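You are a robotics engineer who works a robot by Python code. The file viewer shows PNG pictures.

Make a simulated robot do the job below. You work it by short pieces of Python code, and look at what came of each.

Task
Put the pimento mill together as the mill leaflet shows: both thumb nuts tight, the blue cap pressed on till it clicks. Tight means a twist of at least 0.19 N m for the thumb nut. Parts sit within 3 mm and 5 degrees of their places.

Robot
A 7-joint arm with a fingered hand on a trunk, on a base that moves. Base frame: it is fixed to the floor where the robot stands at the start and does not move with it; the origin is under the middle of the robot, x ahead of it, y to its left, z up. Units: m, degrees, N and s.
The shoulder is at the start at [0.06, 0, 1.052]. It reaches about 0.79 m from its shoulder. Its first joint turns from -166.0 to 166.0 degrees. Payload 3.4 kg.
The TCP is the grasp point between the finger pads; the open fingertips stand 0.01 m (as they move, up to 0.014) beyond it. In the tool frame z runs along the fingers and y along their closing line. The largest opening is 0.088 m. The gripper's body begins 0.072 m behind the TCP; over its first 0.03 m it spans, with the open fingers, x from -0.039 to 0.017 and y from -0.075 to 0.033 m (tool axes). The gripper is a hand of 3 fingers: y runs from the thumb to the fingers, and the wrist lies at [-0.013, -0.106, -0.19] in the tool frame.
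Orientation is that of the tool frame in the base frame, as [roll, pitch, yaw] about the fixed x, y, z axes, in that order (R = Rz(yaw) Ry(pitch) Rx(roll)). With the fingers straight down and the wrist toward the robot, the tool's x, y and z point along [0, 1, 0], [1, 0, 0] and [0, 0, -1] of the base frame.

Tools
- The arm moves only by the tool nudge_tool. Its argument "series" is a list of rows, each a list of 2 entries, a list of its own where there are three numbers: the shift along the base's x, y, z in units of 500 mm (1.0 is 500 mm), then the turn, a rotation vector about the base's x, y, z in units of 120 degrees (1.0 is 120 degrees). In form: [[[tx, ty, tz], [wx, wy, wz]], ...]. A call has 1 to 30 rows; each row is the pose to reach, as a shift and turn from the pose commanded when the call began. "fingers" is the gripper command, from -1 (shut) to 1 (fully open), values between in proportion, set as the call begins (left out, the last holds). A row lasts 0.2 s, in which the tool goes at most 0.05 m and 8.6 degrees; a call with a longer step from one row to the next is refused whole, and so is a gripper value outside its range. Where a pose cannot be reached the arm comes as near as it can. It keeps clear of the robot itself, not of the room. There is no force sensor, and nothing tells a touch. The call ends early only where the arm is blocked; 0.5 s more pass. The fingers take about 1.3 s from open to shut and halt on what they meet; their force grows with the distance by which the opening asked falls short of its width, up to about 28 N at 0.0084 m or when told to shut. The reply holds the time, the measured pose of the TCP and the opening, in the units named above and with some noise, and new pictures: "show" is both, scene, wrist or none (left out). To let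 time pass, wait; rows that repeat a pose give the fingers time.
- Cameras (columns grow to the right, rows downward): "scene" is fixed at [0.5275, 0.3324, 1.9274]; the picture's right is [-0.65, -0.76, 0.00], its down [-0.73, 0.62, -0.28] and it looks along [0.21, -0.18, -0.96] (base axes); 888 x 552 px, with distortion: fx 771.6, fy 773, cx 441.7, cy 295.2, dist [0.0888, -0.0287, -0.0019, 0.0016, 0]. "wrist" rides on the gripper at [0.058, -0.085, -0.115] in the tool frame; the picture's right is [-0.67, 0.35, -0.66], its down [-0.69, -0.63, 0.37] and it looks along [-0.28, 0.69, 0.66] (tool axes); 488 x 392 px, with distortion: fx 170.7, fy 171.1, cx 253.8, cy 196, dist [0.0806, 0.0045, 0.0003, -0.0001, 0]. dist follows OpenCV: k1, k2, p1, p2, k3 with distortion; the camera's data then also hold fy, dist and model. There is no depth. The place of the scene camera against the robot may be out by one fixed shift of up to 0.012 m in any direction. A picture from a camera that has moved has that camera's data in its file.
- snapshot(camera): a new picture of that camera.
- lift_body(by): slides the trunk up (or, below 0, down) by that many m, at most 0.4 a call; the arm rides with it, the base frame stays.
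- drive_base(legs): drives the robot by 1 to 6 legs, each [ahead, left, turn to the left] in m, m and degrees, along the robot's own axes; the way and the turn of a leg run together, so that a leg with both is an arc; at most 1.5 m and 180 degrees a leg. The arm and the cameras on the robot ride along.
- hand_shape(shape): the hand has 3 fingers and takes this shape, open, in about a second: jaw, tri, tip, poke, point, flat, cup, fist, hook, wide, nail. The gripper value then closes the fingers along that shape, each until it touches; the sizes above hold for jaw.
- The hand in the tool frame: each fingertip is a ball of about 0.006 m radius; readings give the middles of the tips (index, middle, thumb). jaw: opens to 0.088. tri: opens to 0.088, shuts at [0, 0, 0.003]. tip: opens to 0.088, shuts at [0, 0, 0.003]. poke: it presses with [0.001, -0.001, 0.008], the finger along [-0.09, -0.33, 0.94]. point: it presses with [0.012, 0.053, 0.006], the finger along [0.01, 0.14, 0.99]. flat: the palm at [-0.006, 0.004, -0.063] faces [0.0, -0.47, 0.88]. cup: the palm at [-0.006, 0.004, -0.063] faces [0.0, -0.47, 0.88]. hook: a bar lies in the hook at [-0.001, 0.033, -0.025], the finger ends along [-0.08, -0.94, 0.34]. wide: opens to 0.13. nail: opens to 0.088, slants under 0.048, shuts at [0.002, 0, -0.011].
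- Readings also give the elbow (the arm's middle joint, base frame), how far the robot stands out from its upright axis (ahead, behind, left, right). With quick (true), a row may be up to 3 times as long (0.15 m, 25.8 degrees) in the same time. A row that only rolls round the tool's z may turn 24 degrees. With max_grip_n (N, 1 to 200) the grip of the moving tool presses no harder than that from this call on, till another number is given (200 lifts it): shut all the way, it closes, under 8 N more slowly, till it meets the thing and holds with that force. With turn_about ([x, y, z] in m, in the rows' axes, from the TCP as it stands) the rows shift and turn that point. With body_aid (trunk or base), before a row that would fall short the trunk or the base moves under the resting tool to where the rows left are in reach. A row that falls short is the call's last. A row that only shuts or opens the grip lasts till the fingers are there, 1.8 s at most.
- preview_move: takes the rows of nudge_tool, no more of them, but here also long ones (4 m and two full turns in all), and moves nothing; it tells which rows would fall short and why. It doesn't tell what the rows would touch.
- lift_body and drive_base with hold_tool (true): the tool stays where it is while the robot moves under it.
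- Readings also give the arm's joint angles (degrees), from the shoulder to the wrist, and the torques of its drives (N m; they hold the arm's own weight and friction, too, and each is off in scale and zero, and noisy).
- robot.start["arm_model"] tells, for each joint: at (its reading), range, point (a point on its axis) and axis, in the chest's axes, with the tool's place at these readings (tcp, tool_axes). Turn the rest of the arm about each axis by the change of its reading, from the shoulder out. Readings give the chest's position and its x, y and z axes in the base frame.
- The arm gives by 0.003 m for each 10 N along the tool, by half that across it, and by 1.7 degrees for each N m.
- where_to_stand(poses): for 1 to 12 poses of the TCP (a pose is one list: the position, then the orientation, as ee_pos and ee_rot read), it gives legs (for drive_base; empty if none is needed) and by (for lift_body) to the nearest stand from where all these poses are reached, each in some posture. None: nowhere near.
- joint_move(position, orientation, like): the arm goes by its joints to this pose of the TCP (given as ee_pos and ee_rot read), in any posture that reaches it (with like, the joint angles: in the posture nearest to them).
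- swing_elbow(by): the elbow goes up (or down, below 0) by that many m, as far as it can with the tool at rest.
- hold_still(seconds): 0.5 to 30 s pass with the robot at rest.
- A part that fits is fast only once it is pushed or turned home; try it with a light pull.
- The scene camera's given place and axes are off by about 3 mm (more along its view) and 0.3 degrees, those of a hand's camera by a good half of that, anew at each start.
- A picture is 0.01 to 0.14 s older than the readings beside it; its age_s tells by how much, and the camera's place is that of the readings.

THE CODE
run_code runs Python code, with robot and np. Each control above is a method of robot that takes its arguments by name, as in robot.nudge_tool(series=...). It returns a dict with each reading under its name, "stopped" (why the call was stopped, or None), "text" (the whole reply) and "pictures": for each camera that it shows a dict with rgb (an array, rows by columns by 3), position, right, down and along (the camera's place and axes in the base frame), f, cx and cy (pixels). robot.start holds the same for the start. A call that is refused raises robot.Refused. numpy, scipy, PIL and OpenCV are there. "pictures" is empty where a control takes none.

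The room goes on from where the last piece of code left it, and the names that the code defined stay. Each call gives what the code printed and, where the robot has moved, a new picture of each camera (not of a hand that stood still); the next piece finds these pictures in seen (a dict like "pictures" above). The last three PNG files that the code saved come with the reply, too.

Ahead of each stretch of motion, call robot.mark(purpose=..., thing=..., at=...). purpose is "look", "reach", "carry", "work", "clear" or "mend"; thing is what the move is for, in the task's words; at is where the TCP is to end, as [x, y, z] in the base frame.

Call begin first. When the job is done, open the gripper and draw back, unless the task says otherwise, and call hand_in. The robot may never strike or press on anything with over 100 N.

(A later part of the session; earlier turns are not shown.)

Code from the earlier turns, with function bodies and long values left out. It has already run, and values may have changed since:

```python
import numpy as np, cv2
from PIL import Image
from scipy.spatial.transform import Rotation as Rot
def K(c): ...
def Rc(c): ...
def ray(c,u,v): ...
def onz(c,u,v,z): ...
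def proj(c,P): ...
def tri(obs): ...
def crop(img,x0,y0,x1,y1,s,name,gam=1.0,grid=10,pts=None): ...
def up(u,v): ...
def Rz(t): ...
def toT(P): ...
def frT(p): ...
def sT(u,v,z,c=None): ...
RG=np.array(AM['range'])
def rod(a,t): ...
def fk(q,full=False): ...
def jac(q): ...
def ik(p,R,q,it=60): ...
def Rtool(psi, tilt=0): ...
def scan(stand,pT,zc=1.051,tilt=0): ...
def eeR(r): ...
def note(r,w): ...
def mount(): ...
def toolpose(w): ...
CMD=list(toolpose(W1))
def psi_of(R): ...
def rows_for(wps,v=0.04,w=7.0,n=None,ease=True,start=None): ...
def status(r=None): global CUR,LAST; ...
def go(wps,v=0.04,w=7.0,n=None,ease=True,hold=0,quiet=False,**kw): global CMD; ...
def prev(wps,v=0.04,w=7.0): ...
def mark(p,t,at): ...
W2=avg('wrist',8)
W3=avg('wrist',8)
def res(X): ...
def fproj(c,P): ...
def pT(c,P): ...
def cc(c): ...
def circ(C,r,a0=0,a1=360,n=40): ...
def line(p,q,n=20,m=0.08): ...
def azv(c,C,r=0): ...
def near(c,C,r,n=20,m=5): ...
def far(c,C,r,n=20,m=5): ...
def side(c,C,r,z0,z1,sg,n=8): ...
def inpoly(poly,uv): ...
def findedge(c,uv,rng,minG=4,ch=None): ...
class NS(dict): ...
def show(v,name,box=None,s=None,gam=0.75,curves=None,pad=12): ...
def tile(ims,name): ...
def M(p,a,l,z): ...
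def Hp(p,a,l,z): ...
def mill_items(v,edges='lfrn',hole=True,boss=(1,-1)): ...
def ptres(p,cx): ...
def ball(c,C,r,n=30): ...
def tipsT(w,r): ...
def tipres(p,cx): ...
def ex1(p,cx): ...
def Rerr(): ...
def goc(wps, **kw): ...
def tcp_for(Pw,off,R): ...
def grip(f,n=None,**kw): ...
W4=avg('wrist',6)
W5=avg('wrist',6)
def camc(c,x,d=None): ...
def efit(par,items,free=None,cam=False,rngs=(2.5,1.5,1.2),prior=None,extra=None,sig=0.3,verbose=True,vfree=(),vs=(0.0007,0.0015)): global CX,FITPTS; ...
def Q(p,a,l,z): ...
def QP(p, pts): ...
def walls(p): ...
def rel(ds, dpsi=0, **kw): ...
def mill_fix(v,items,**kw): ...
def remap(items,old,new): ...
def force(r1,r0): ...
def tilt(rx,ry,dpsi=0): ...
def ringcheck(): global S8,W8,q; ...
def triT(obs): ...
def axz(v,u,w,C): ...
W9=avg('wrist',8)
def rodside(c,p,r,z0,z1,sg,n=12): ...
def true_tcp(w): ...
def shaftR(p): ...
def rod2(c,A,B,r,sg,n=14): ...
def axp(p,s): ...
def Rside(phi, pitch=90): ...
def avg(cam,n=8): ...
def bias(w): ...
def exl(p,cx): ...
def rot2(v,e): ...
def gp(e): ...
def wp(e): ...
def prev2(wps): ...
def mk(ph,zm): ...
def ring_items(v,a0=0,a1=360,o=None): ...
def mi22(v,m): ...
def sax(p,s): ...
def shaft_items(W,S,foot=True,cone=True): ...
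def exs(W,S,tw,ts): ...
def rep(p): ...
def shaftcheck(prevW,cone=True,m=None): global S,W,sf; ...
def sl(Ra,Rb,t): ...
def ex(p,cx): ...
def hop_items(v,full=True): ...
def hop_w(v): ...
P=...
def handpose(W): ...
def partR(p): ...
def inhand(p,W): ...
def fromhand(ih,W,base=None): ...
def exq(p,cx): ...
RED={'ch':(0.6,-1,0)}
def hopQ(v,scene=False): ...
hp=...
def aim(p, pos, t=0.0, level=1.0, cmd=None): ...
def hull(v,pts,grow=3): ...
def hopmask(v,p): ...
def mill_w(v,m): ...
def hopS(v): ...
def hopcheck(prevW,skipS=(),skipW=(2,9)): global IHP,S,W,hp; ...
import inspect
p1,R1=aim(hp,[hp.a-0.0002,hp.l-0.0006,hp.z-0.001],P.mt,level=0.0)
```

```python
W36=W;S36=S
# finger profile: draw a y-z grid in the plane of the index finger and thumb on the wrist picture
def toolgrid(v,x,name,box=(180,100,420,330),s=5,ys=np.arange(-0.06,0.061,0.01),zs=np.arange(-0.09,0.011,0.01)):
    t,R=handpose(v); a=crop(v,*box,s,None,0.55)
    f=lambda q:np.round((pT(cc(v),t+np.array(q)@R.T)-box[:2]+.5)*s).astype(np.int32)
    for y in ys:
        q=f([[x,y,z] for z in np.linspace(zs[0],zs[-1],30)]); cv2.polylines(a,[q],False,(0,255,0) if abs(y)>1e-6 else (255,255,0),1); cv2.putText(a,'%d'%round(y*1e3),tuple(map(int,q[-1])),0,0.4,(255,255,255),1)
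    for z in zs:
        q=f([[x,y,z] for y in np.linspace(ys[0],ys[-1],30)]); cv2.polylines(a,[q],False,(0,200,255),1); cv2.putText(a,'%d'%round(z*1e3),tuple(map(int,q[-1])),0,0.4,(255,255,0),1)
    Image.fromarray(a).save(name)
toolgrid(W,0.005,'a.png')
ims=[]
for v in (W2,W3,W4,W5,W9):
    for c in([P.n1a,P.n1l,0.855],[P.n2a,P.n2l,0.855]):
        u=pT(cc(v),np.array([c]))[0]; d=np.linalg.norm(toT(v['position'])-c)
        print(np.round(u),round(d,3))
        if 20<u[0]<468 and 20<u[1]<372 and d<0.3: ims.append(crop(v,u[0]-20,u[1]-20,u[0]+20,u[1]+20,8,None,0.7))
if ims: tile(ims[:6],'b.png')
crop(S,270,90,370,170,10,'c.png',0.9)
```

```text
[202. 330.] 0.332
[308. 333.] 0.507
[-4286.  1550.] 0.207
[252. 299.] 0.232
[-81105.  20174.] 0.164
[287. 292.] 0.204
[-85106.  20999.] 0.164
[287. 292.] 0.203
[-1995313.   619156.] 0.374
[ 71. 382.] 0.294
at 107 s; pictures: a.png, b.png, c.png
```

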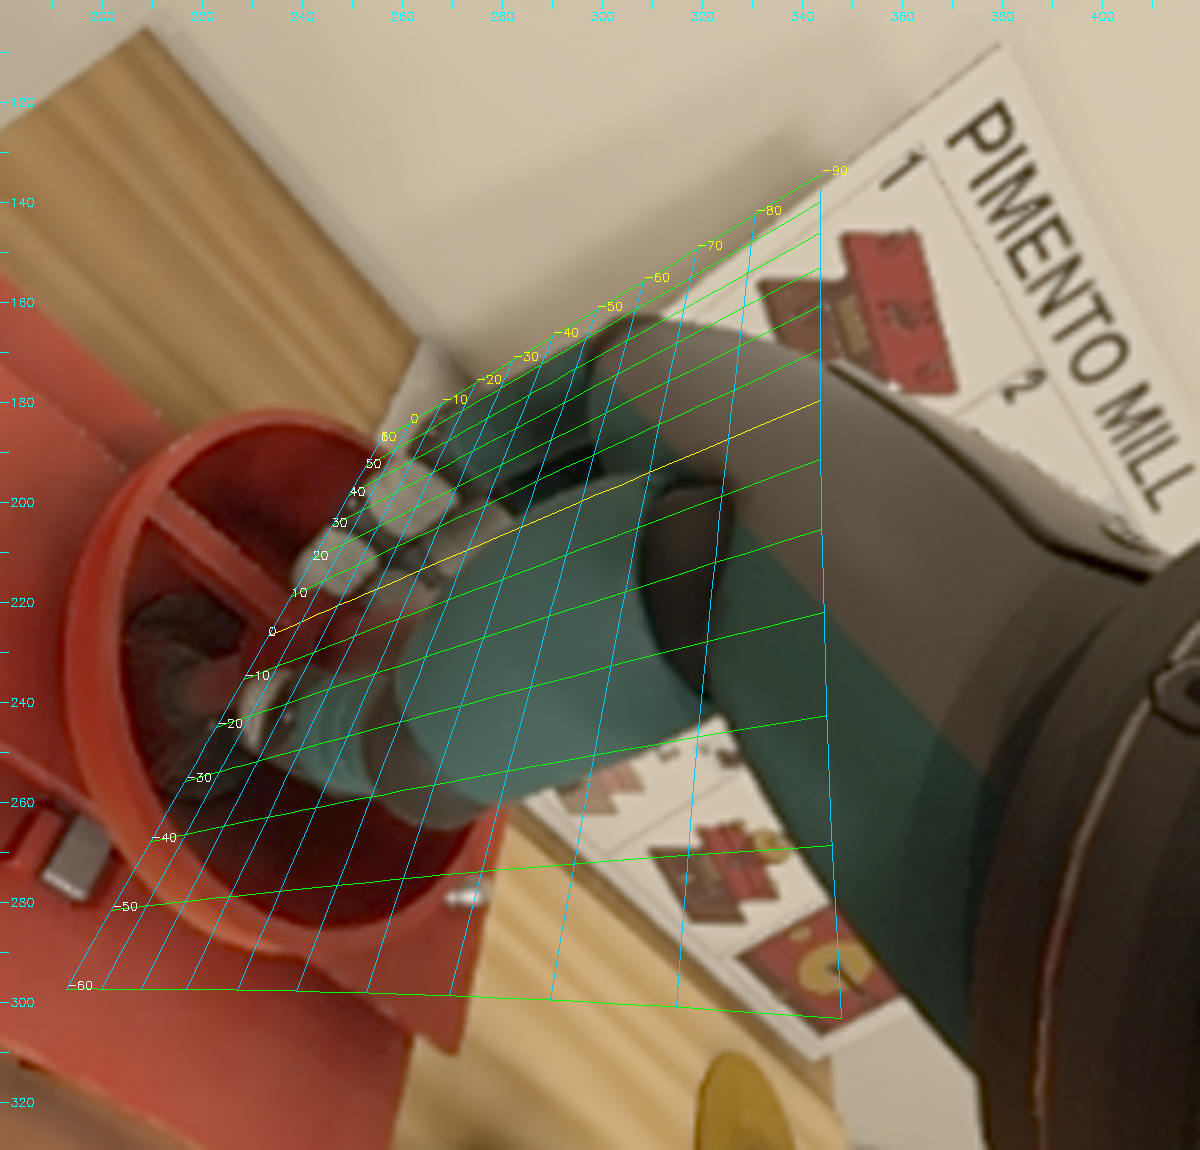

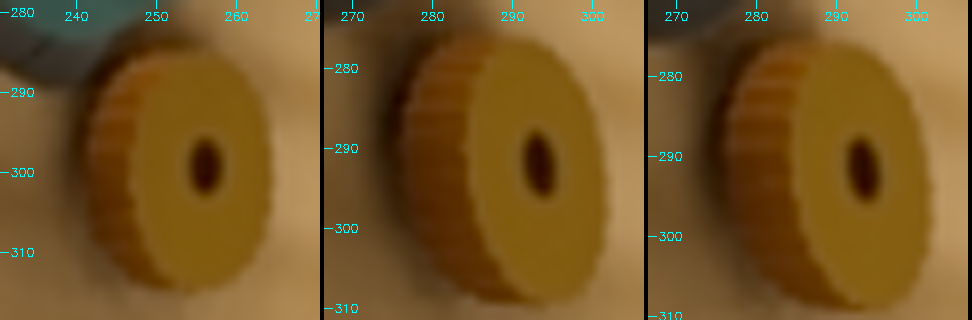

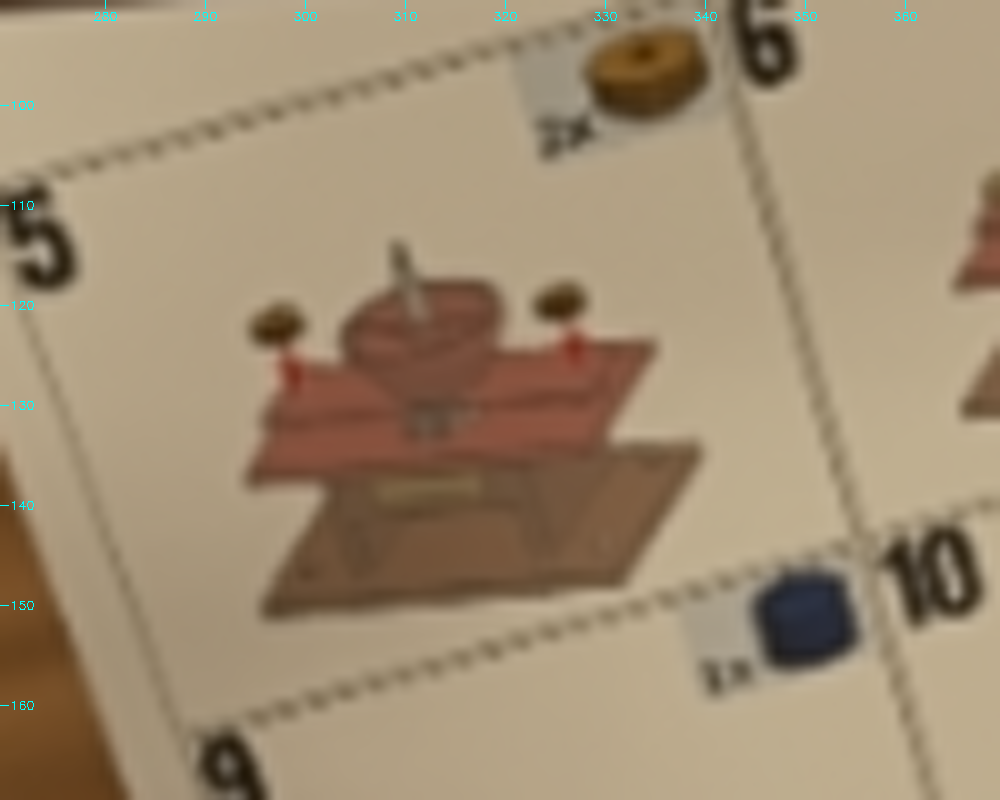

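```python
N2=NS(dict(a=P.n2a,l=P.n2l,z=P.nz,r=P.nr,h=0.010,rh=0.0033))
def nut_items(v,m=[],hole=True,bot=True):
    o={'mask':m}
    it=[(v,lambda p,c:circ((p.a,p.l,p.z),p.r,0,360,40),{**o,'minG':2.5})]
    if bot: it+=[(v,lambda p,c:near(c,(p.a,p.l,p.z-p.h),p.r,16,20),{**o,'minG':2.5})]
    if hole: it+=[(v,lambda p,c:circ((p.a,p.l,p.z),p.rh,0,360,14),o)]
    return it
N2=efit(N2,nut_items(W3)+nut_items(W4)+nut_items(W5)+nut_items(S,bot=False,hole=False),rngs=(2.5,1.5,1))
tile([show(v,None,None,12,0.6) for v in (W3,W4)],'a.png')
print(RG)
pn=[P.n1a,P.n1l,0.90]
for ps in(50,60,75,90,-60):
    print(ps,prev2([(toT(CMD[0])+[0,0,0.08],CMD[1]),([-0.08,-0.08,1.07],ps*0.4),([-0.19,-0.18,0.96],ps),([P.n1a,P.n1l,0.858],ps)]))
```

```text
cost 36.9 a=-0.1454(0.05) l=-0.4402(0.17) z=0.8631(0.15) r=0.0135(0.04) h=0.0099(0.11) rh=0.0031(0.08)
res 0:35/-0.04/0.27 1:11/-0.02/0.39 2:14/0.05/0.11 3:40/0.05/0.21 4:15/-0.04/0.13 5:14/-0.03/0.09 6:39/0.03/0.17 7:15/0.01/0.15 8:14/-0.03/0.15 9:29/-0.27/0.33
[[-164.  164.]
 [ -84.  118.]
 [-147.  147.]
 [   2.  147.]
 [-164.  164.]
 [-115.  115.]
 [-172.  172.]]
50 (16, 'would fall short: row 11, 12, 13, 14, 15, 16 (row 11: joint 2, 7 at its end (1 is at the shoulder); short by 0.015 m and 2.0 degrees; the last pose is in reach with the trunk moved by -0.05 m; with bo')
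60 (17, 'would fall short: row 11, 12, 13, 14, 15, 16, 17 (row 11: joint 2, 7 at its end (1 is at the shoulder); short by 0.016 m and 3.0 degrees; another posture of the arm reaches the last pose; with body_ai')
75 (19, 'would fall short: row 11, 12, 13, 14, 15, 16, 17, 18, 19 (row 11: joint 2, 7 at its end (1 is at the shoulder); short by 0.004 m and 1.0 degrees; another posture of the arm reaches the last pose; with')
90 (22, 'would fall short: row 12, 13, 14, 15, 16, 17, 18, 19, 20, 21, 22 (row 12: joint 2, 7 at its end (1 is at the shoulder); short by 0.009 m and 4.0 degrees; another posture of the arm reaches the last po')
-60 (16, 'would fall short: row 16 (row 16: joint 4 at its end (1 is at the shoulder); short by 0.016 m and 0.0 degrees; the last pose is in reach with the trunk moved by -0.05 m; with body_aid the robot looks ')
at 107 s; pictures: scene, wrist, a.png
```

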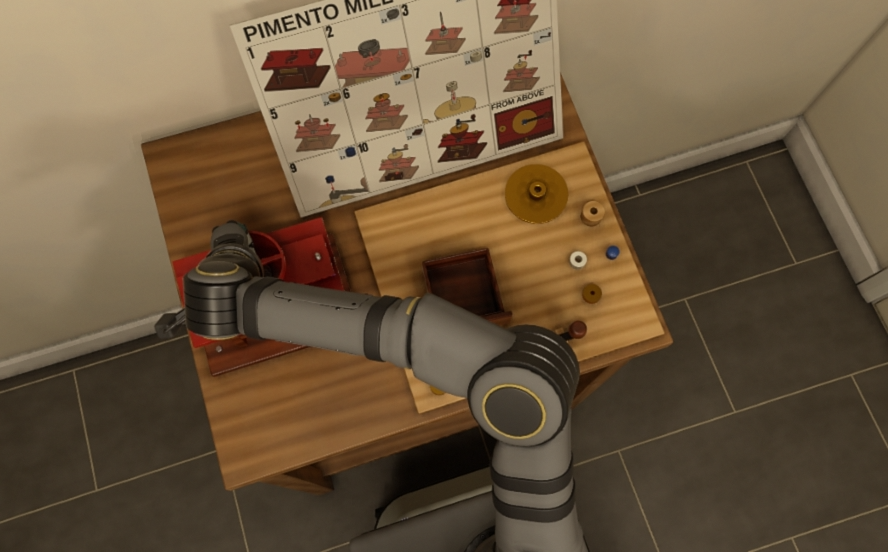

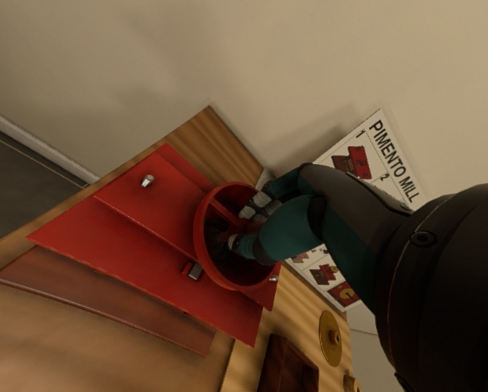

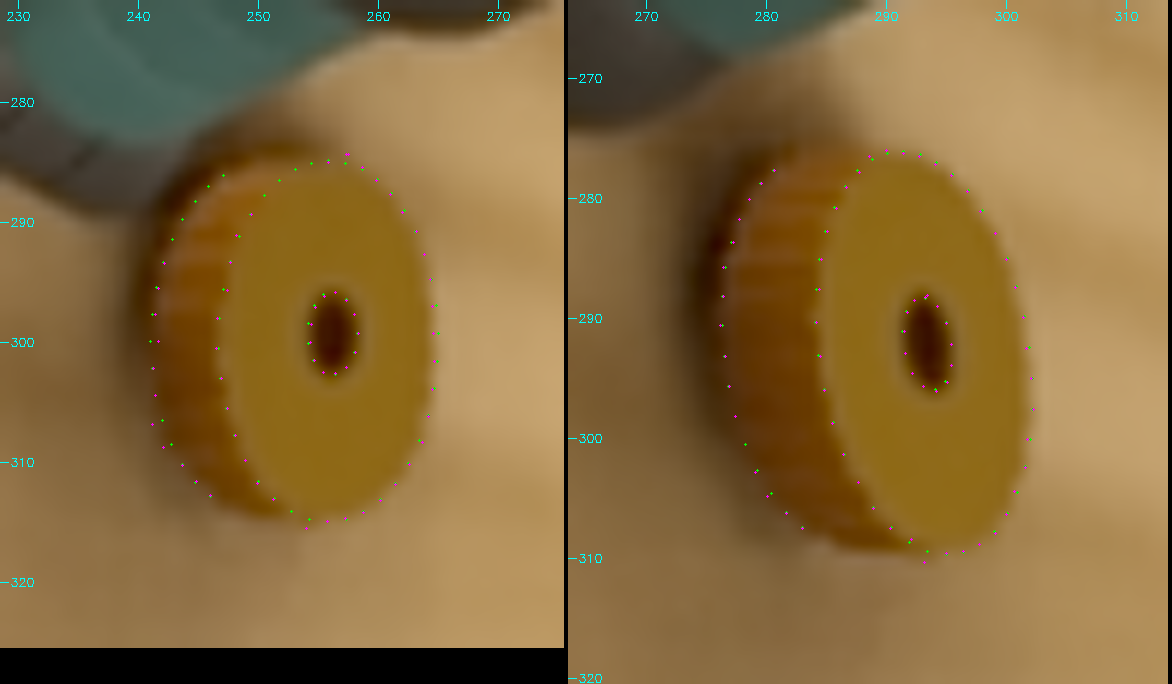

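```python
def prev3(wps,full=False):
    p0,R0=CMD; rows=[]; last=np.zeros(3)
    for p,R in wps:
        R=Rtool(R) if np.isscalar(R) else R
        x=Rot.from_matrix(R@R0.T).as_rotvec(); a=np.linalg.norm(x)
        if a>1e-6:
            alt=x*(a-2*np.pi)/a
            if np.linalg.norm(alt-last)<np.linalg.norm(x-last): x=alt
        last=x; rows.append([list(map(float,(frT(p)-p0)/0.5)),list(map(float,np.degrees(x)/120))])
    t=robot.preview_move(series=rows)['text']
    return t if full else t.split('\n')[0][:420]
up=(toT(CMD[0])+[0,0,0.08],CMD[1])
SL=np.array(M(P,0,P.sl,0.963)); SR=np.array(M(P,0,-P.sl,0.963))
n1=np.array([P.n1a,P.n1l,0.860]); n2=np.array([N2.a,N2.l,0.860]); Z=np.array([0,0,1.])
for ps in(-70,-80,-90):
    print(ps,prev3([up,([-0.08,-0.08,1.07],ps*0.4),(n1+0.08*Z,ps),(n1,ps),(n1+0.1*Z,ps),(SR+0.05*Z,0),(SR,20),(SR,40),(SR,0),(SR,-45),(SR,0),(SR,40)]))
for ps in(0,-30,-60):
    print('n2',ps,prev3([up,([-0.08,-0.2,1.07],ps*0.4),(n2+0.08*Z,ps),(n2,ps),(n2+0.1*Z,ps),(SR+0.05*Z,0),(SR,20),(SR,40),(SR,0),(SR,-45),(SR,0),(SR,40)]))
print(prev3([up,(SL+0.1*Z,0),(SL,0),(SL,25),(SL,50),(SL,0),(SL,-20),(SL,-40)]))
for j in robot.start['arm_model']['joints'] if 'joints' in robot.start['arm_model'] else [robot.start['arm_model']]: print(j)
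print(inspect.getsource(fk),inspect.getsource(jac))
```

```text
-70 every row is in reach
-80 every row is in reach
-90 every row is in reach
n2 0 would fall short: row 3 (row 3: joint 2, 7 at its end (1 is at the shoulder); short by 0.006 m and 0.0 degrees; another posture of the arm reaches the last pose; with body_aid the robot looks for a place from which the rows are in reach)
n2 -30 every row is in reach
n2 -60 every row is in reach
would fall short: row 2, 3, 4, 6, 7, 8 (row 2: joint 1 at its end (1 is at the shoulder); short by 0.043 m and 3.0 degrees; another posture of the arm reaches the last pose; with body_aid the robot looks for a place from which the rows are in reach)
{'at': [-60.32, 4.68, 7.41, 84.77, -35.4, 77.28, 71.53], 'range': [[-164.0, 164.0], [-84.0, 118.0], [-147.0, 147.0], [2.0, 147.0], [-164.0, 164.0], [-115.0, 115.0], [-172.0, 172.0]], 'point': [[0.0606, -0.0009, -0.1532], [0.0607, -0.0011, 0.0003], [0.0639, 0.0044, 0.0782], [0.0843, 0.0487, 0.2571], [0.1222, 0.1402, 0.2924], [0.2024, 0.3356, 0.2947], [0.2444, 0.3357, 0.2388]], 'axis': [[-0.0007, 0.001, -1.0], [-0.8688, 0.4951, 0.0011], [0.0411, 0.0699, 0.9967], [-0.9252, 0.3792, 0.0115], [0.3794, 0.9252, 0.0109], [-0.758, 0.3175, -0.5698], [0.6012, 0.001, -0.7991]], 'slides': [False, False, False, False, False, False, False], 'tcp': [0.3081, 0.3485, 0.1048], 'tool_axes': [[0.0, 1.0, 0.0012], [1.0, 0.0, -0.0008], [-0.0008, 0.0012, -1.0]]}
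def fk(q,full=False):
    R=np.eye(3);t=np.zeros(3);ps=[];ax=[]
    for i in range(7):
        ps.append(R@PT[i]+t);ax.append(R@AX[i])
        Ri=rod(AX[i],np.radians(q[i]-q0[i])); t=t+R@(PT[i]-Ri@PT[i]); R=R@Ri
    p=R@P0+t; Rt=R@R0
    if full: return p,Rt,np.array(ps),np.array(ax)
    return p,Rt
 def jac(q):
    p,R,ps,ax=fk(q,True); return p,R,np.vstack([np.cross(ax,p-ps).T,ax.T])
at 107 s; pictures: scene, wrist
```

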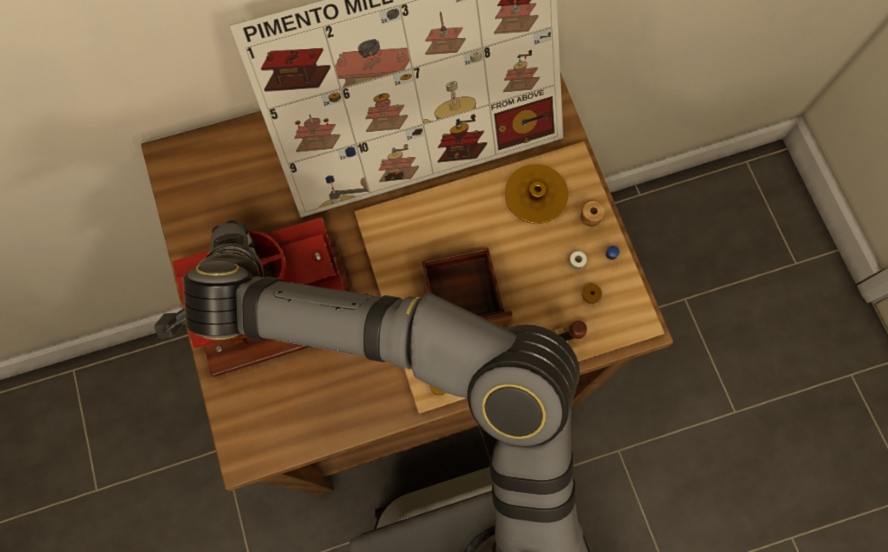

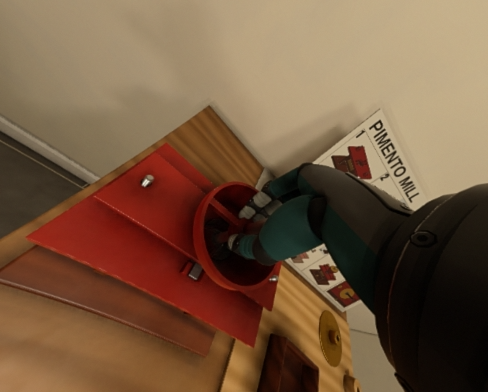

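```python
c=toT(CMD[0])
mark('clear','hopper',c+[0,0,0.08])
grip(-0.2)
Rn=Rtool(-70)
pre=tcp_for([P.n1a,P.n1l,0.892],[-0.002,0.0006,0],Rn)
go([(c+[0,0,0.04],CMD[1]),(c+[-0.002,-0.002,0.078],CMD[1])],v=0.03)
mark('reach','thumb nut',pre-[0,0,0.031])
go([([-0.085,-0.08,1.07],-28),([-0.19,-0.175,0.97],-66),(pre,Rn)],v=0.045,w=7.5,fingers=0.0)
W=avg('wrist',8); S=avg('scene',8); W37=W; S37=S
crop(W,150,140,330,320,6,'a.png',0.7); crop(S,160,180,360,380,5,'b.png',0.8)
```

```text
t 108.1 stop None T [-0.0093  0.0038  0.9947] psi -3.76 zax [-0.0186 -0.0546 -0.9983] err(mm) [-0.81 -1.45  0.44] open 0.0321
   q [-157.5, -45.3, -104.6, 93.5, 98.7, -66.4, -106.0] tau [-0.04, 9.21, 5.17, -4.34, -0.32, 0.15, 0.05] tips [[0.0054, 0.0232, 0.0044], [-0.0087, 0.0237, 0.0037], [-0.0003, -0.0241, 0.0036]] trunk [-0.529, 0.061]
t 109.3 stop None T [-0.0095  0.0015  1.0731] psi -3.85 zax [-0.0206 -0.0523 -0.9984] err(mm) [ 1.   -1.75  0.83] open 0.0316
   q [-156.4, -41.9, -97.8, 84.7, 104.9, -74.5, -115.3] tau [-0.45, 9.39, 5.27, -4.38, -0.3, 0.18, 0.03] tips [[0.0054, 0.0232, 0.0044], [-0.0087, 0.0237, 0.0037], [-0.0003, -0.0241, 0.0036]] trunk [-0.529, 0.061]
t 113.5 stop None T [-0.2032 -0.189   0.8921] psi -69.95 zax [-0.0008  0.0019 -1.    ] err(mm) [0.12 0.22 0.06] open 0.0421
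   q [-123.3, -16.1, -95.9, 142.5, 117.5, -63.4, -38.3] tau [-0.57, 2.54, 1.82, -3.84, -0.27, -0.35, 0.14] tips [[0.0063, 0.0283, 0.0041], [-0.0099, 0.0286, 0.0043], [-0.0002, -0.0289, 0.0027]] trunk [-0.529, 0.061]
at 113 s; pictures: scene, wrist, a.png, b.png
```

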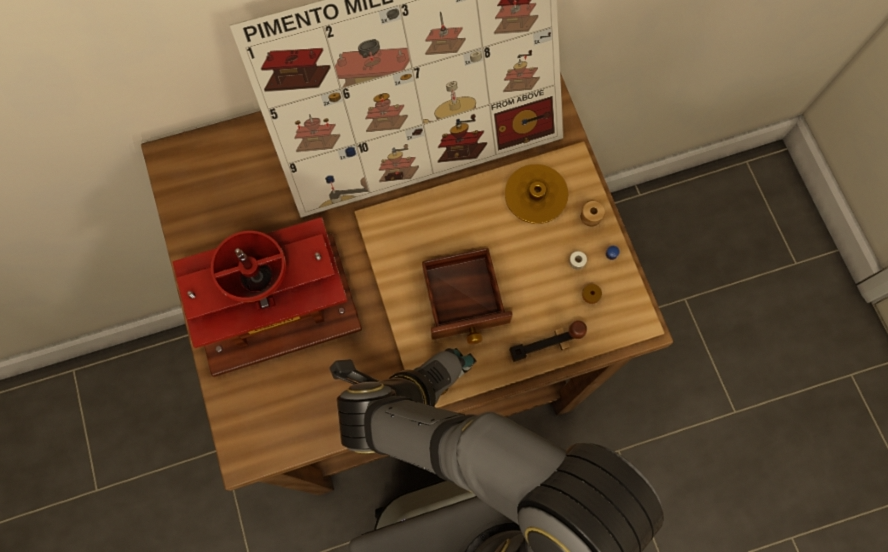

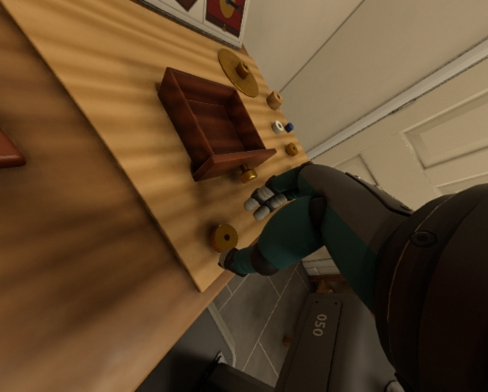

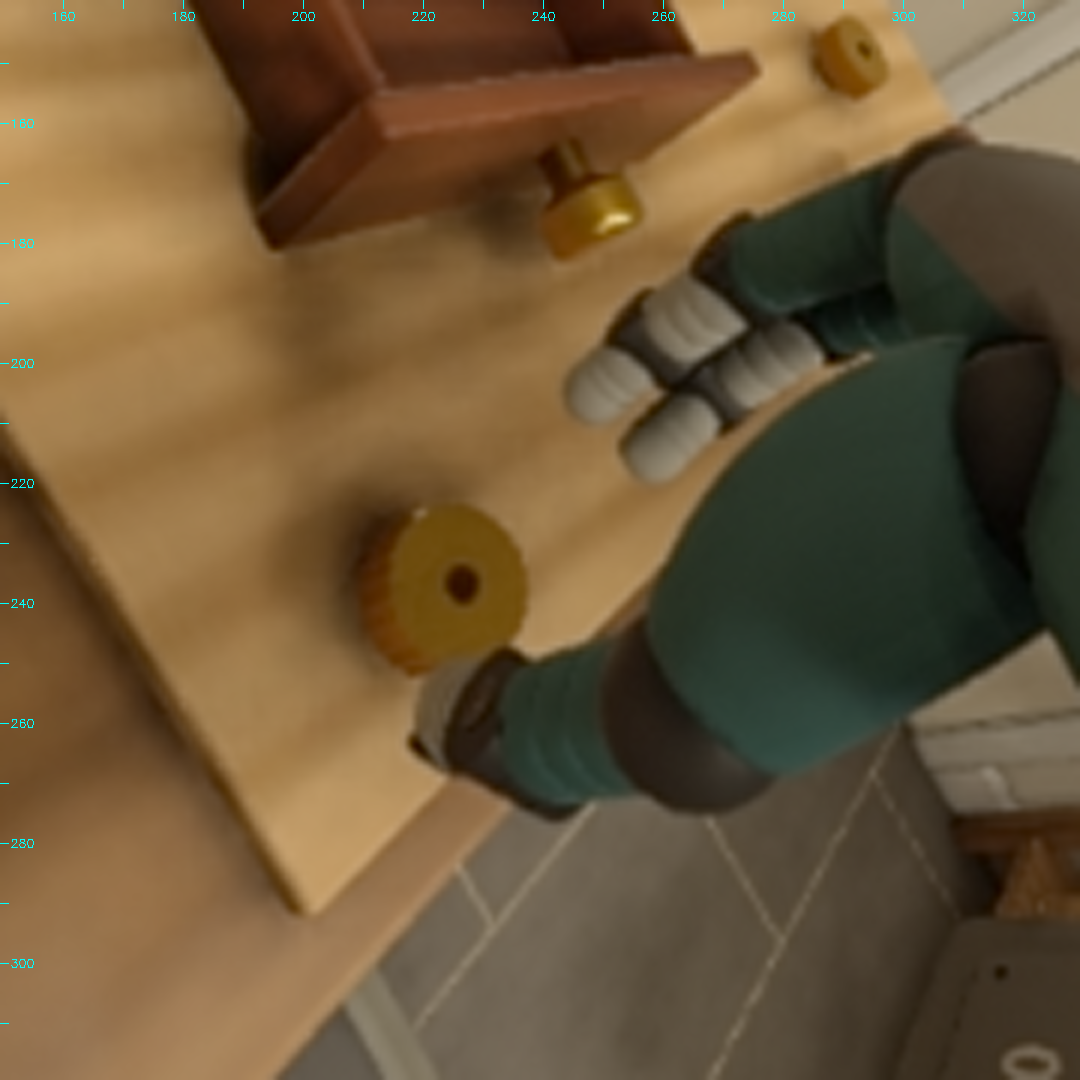

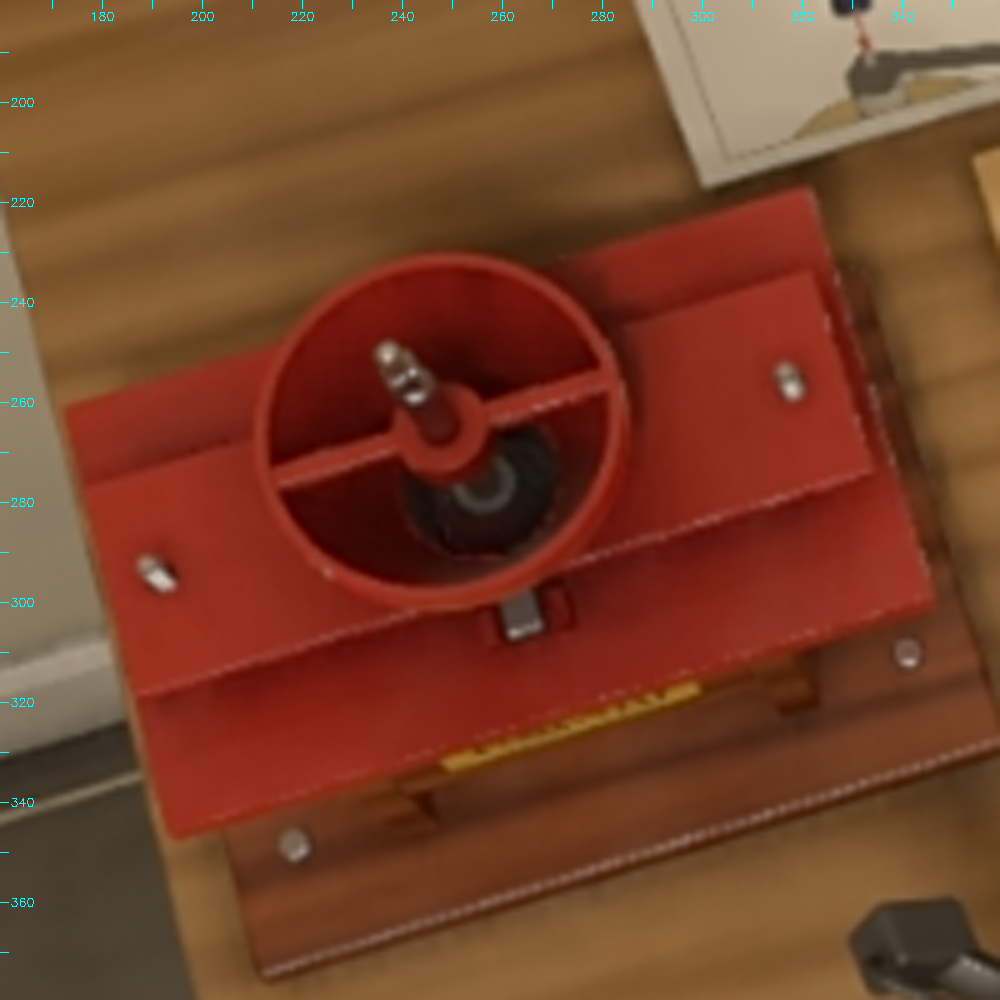

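```python
OPEN42=np.array([[216,264],[219,251],[226,247],[236,245],[250,243],[256,238],[259,222],[250,218],[241,207],[243,198],[254,186],[270,172],[300,155],[488,150],[488,392],[380,392],[322,250],[280,272],[240,280]],float)
W['mask']=[OPEN42]; W['d']=np.zeros(6)
N1=NS(N2); N1.update(a=P.n1a,l=P.n1l)
N1=efit(N1,nut_items(W),free=['a','l','z'],prior={'z':0.0004},rngs=(3,1.5,1))
print('nut1',N1.a,N1.l,N1.z,'bias',bias(W)*1e3)
a=show(W,None,None,14,0.6)
L=lambda f,n:(lambda p,c:QP(p,line(*f(p),n)))
its=[(S,L(lambda p:((p.w,-p.h,p.HZ),(p.w,-0.055,p.HZ)),14),{'minG':2}),(S,L(lambda p:((p.w,p.h,p.HZ),(p.w,0.055,p.HZ)),14),{'minG':2}),(S,L(lambda p:((p.w,-p.h,p.HZ),(-p.w,-p.h,p.HZ)),14),{'minG':2}),(S,L(lambda p:((p.w,p.h,p.HZ),(-p.w,p.h,p.HZ)),14),RED),
     (S,lambda p,c:QP(p,circ((0,0,p.HR),p.hi,-110,110,40))),(S,lambda p,c:QP(p,circ((0,0,p.HR),p.hr,-25,35,15)),RED),(S,lambda p,c:QP(p,circ((0,0,0),p.hh,90,270,10)),{'w':.4})]
hp.update(a=P.ma,l=P.ml,z=0.9965,rx=0,ry=0,t=P.mt)
hp=efit(hp,its,free=['a','l','z','t'],prior={'a':0.0007,'l':0.0007,'z':0.002},rngs=(1.5,1))
tile([a,show(S,None,(165,215,345,330),6)],'a.png')
```

```text
cost 10.0 a=-0.2057(0.10) l=-0.1888(0.23) z=0.8628(0.34)
res 0:31/0.01/0.26 1:12/0.16/0.22 2:14/-0.05/0.10
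nut1 -0.2056779139258641 -0.18876878087322504 0.8628225563497469 bias [0.1181 0.2172 0.0568]
cost 22.2 a=-0.0086(0.28) l=0.0002(0.11) z=1.0006(0.64) t=0.0090(1.10)
res 0:14/0.05/0.07 1:14/-0.04/0.07 2:14/0.08/0.18 3:14/-0.23/0.21 4:38/0.07/0.11 5:14/-0.21/0.32 6:10/-0.10/0.14
at 113 s; pictures: a.png
```

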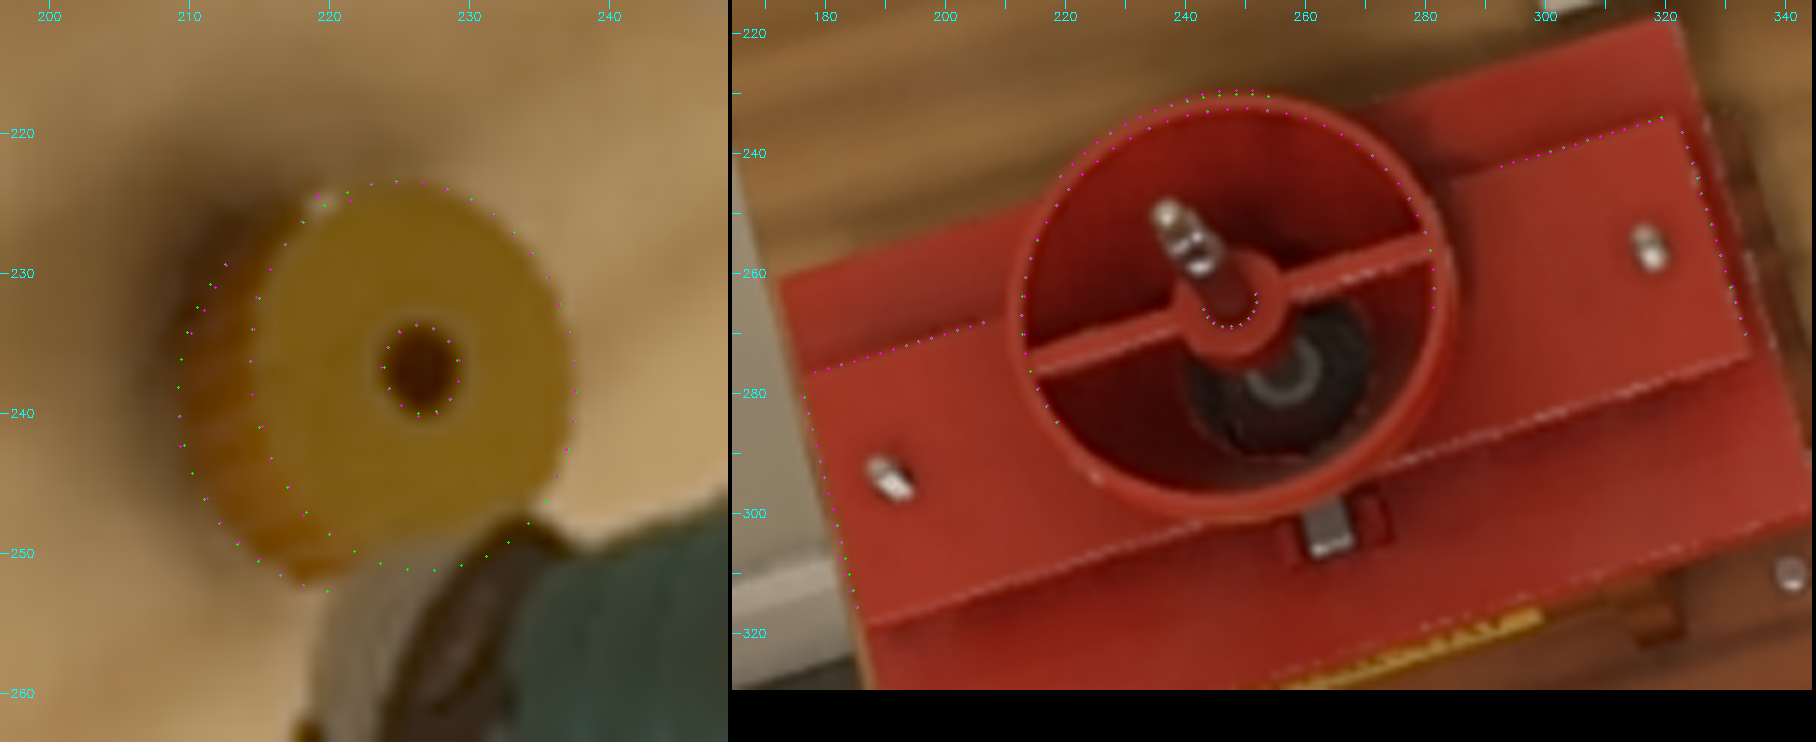

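```python
g=tcp_for([-0.2056,-0.1892,0.8617],[-0.002,0.0004,0],Rn)
mark('reach','thumb nut',g)
go([(g,Rn)],v=0.015)
grip(-1,8)
W=avg('wrist',8); W38=W
crop(W,190,170,300,280,9,'a.png',0.65)
print(true_tcp(W))
```

```text
t 114.6 stop None T [-0.2034 -0.1895  0.8618] psi -69.91 zax [-0.0004  0.0006 -1.    ] err(mm) [ 0.44 -1.41  0.07] open 0.0421
   q [-137.1, -24.4, -110.0, 142.8, 108.3, -65.3, -29.2] tau [-0.69, 4.47, 2.15, -2.63, -0.26, -0.32, 0.1] tips [[0.0063, 0.0283, 0.0041], [-0.0099, 0.0286, 0.0043], [-0.0002, -0.0289, 0.0027]] trunk [-0.529, 0.061]
t 116.2 stop None T [-0.2035 -0.1896  0.8616] psi -69.93 zax [-0.0003  0.001  -1.    ] err(mm) [ 0.36 -1.49 -0.06] open 0.0182
   q [-137.1, -24.4, -110.0, 142.9, 108.3, -65.3, -29.2] tau [0.11, 5.54, 2.72, -3.15, -0.13, -0.27, -0.03] tips [[0.0056, 0.015, 0.0049], [-0.0096, 0.0156, 0.0043], [-0.0002, -0.019, 0.0024]] trunk [-0.529, 0.061]
[-0.2035 -0.1896  0.8616]
at 116 s; pictures: scene, wrist, a.png
```

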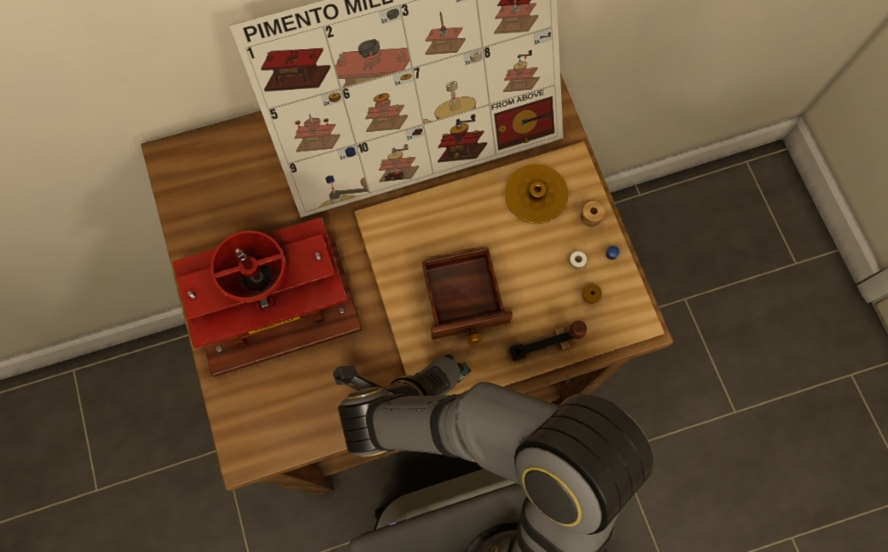

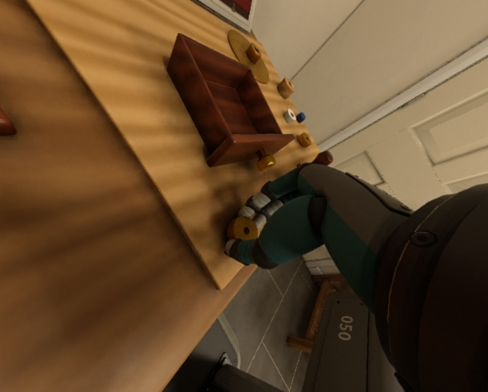

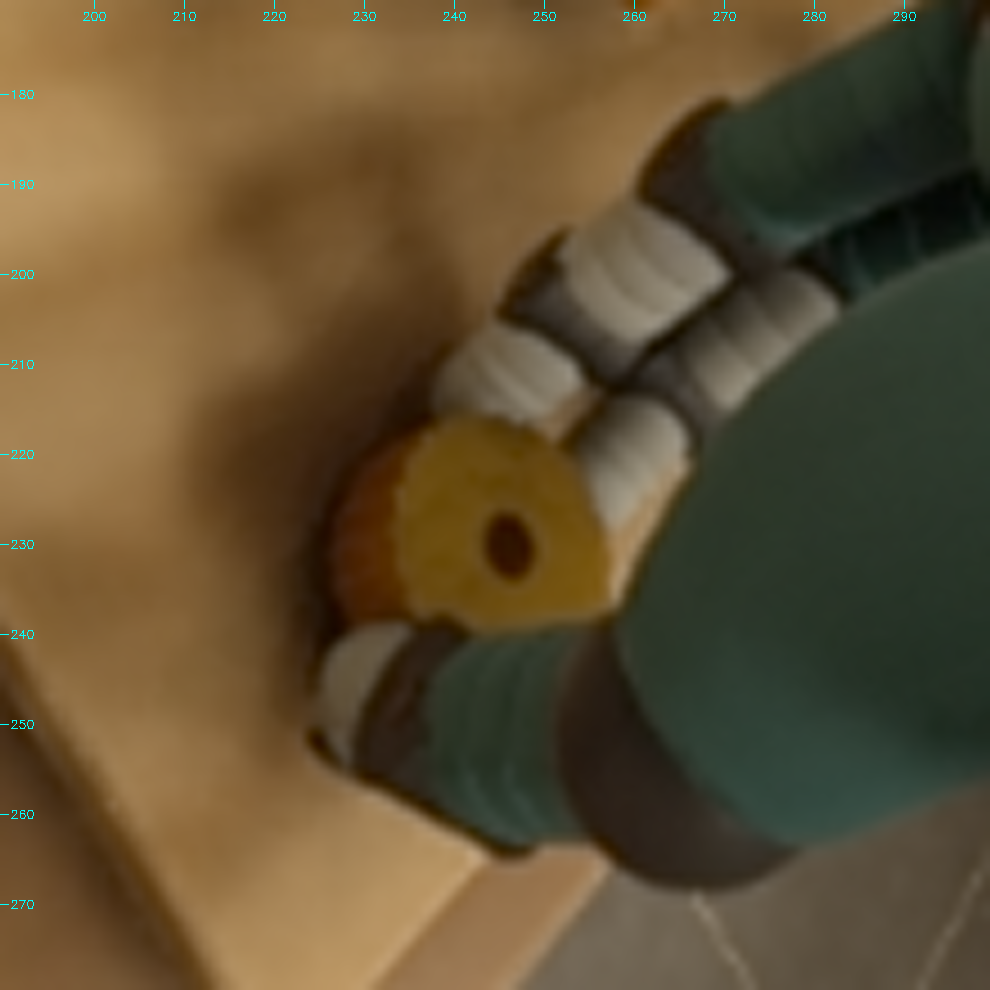

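```python
NUTM=np.array([[222,252],[225,241],[232,237],[240,236.5],[246,238],[256,237],[259,231],[266,221],[283,204],[300,195],[300,155],[488,150],[488,392],[380,392],[322,250],[280,272],[240,270]],float)
def nutQ(v,m=[]):
    o={'mask':m,'minG':2.5}
    return [(v,lambda p,c:QP(p,circ((0,0,0),p.r,0,360,44)),o),(v,lambda p,c:QP(p,near(c,(p.a,p.l,p.z-p.h),p.r,20,25)-[p.a,p.l,p.z]),{**o,'w':.6}),(v,lambda p,c:QP(p,circ((0,0,0),p.rh,0,360,16)),{'mask':m})]
W['mask']=[NUTM]; W['d']=np.zeros(6)
N1.update(rx=0,ry=0,t=0,rh=0.0031)
N1=efit(N1,nutQ(W),free=['a','l','z'],prior={'z':0.0005},rngs=(3,1.5,1))
IN=inhand(N1,W); print('in hand',IN[0]*1e3)
a=show(W,None,None,14,0.6)
off=np.array([IN[0][0],IN[0][1],0])
c=toT(CMD[0]); st=np.array(M(P,0,-P.sl,0))
p1=tcp_for(st+0.997*Z,off,-40)
mark('carry','thumb nut',st+0.976*Z)
go([(c+0.03*Z,Rn),([-0.17,-0.172,0.96],-66),([-0.08,-0.122,1.003],-52),(p1,-40)],v=0.04)
W=avg('wrist',8); S=avg('scene',8); W39=W; S39=S; W['mask']=[NUTM]; W['d']=np.zeros(6)
tile([a,crop(W,150,150,300,300,6,None,0.65)],'a.png')
```

```text
cost 4.5 a=-0.2065(0.10) l=-0.1891(0.36) z=0.8630(0.41)
res 0:27/-0.00/0.17 1:11/-0.05/0.20 2:16/-0.08/0.12
in hand [-2.6872 -1.519  -1.3132]
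t 118.7 stop None T [-0.0037 -0.0851  0.9974] psi -39.99 zax [-0.0006 -0.0007 -1.    ] err(mm) [ 0.5  -1.68  0.38] open 0.0202
   q [-155.3, -39.5, -111.8, 93.3, 103.9, -77.2, -80.0] tau [-0.84, 9.14, 4.27, -4.96, -0.51, -0.06, 0.01] tips [[0.0047, 0.015, 0.0029], [-0.0099, 0.0141, 0.0031], [0.0001, -0.0185, 0.002]] trunk [-0.529, 0.061]
at 119 s; pictures: scene, wrist, a.png
```

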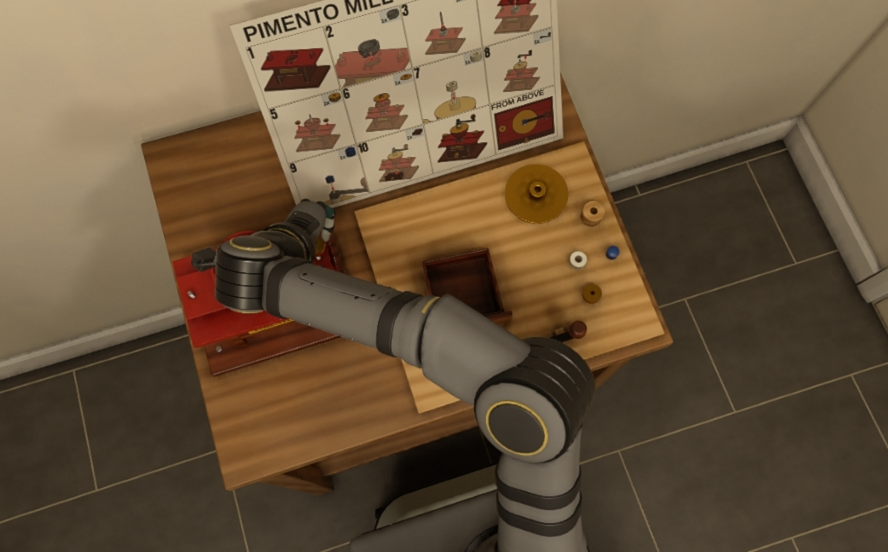

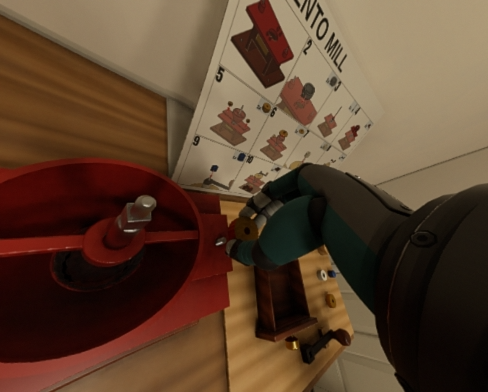

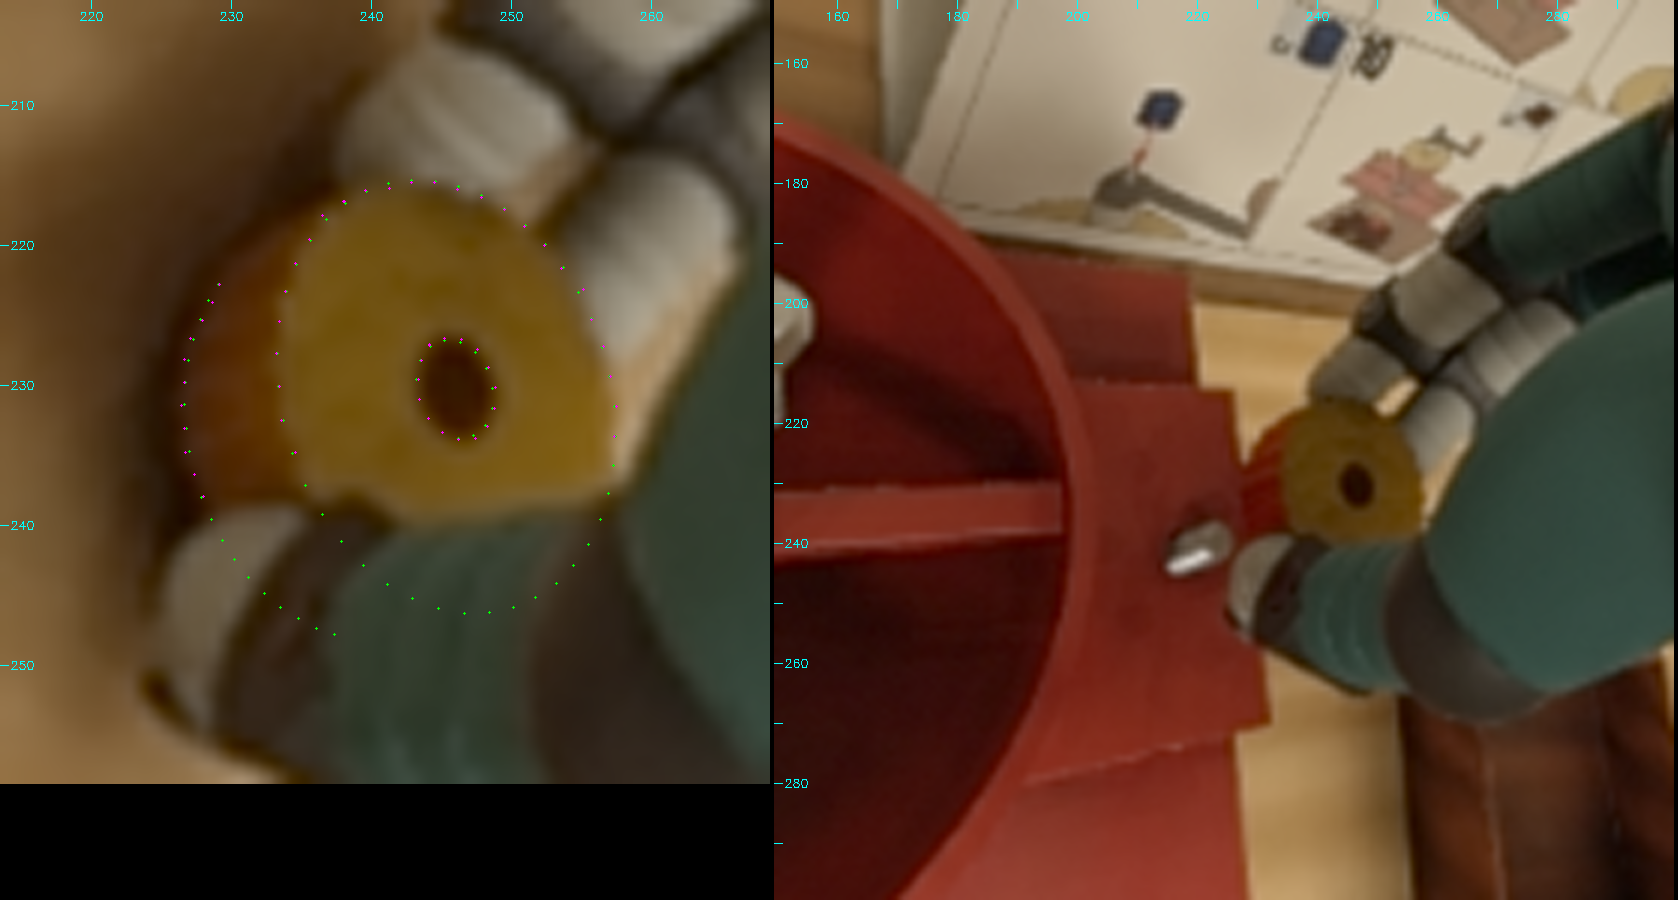

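```python
G=NS(P); G.update({'h'+k+'_':hp[k] for k in('a','l','z','t')}); 
H=NS(hp); H.update(a=-0.0080,l=0.0005,z=0.9975,t=0.009,rx=0,ry=0,ma=P.ma,ml=P.ml,mt=P.mt,zr=P.zr,ha=P.ha,hl=P.hl,sl=P.sl,st=0.9635,sr=0.003,hub=0.0118)
def L(f,n): return (lambda p,c:QP(p,line(*f(p),n)))
def it39(v):
    r=RED
    return [(v,lambda p,c:line(M(p,p.ha,-p.hl,p.zr),M(p,0.033,-p.hl,p.zr),10),r),(v,lambda p,c:line(M(p,-p.ha,-p.hl,p.zr),M(p,-0.04,-p.hl,p.zr),12),r),
      (v,L(lambda p:((p.w,-p.h,p.HZ),(0.012,-p.h,p.HZ)),6),r),(v,L(lambda p:((-p.w,-p.h,p.HZ),(-0.018,-p.h,p.HZ)),6),r),(v,L(lambda p:((p.w,-p.h,p.HZ),(p.w,-0.07,p.HZ)),10),{'minG':2,'w':.6}),
      (v,lambda p,c:QP(p,circ((0,0,p.HR),p.hi,-150,60,70)),{'minG':2}),(v,lambda p,c:QP(p,circ((0,0,p.HR),p.hr,-50,40,30)),r),
      (v,lambda p,c:near(c,M(p,0,-p.sl,p.st),p.sr,8,10) if False else far(c,M(p,0,-p.sl,p.st),p.sr,10,10),r),
      (v,lambda p,c:side(c,M(p,0,-p.sl,0),p.sr,0.955,p.st,1,5),r),(v,lambda p,c:side(c,M(p,0,-p.sl,0),p.sr,0.955,p.st,-1,5),r)]
H=efit(H,it39(W),free=['a','l','z'],prior={'a':0.0005,'l':0.0005,'z':0.001},vfree=[W],rngs=(3,2,1.2),vs=(0.001,0.002))
show(W,'a.png',(0,140,260,330),6,0.65)
crop(W,80,180,180,270,11,'b.png',0.7)
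print(bias(W)*1e3)
```

```text
cost 28.8 a=-0.0077(0.20) l=0.0006(0.32) z=0.9977(0.51)
res 0:10/0.04/0.15 1:12/-0.06/0.11 2:5/-0.20/0.10 3:4/0.17/0.10 4:10/-0.24/0.19 5:68/-0.09/0.10 6:29/0.19/0.28 7:7/0.39/0.10 8:5/0.24/0.29 9:5/-0.08/0.02
  view d (T, mm, mrad) [ 0.43  0.72 -0.42] [-1.75 -0.88 -2.43]
[ 0.9325 -0.9585 -0.0452]
at 119 s; pictures: a.png, b.png
```

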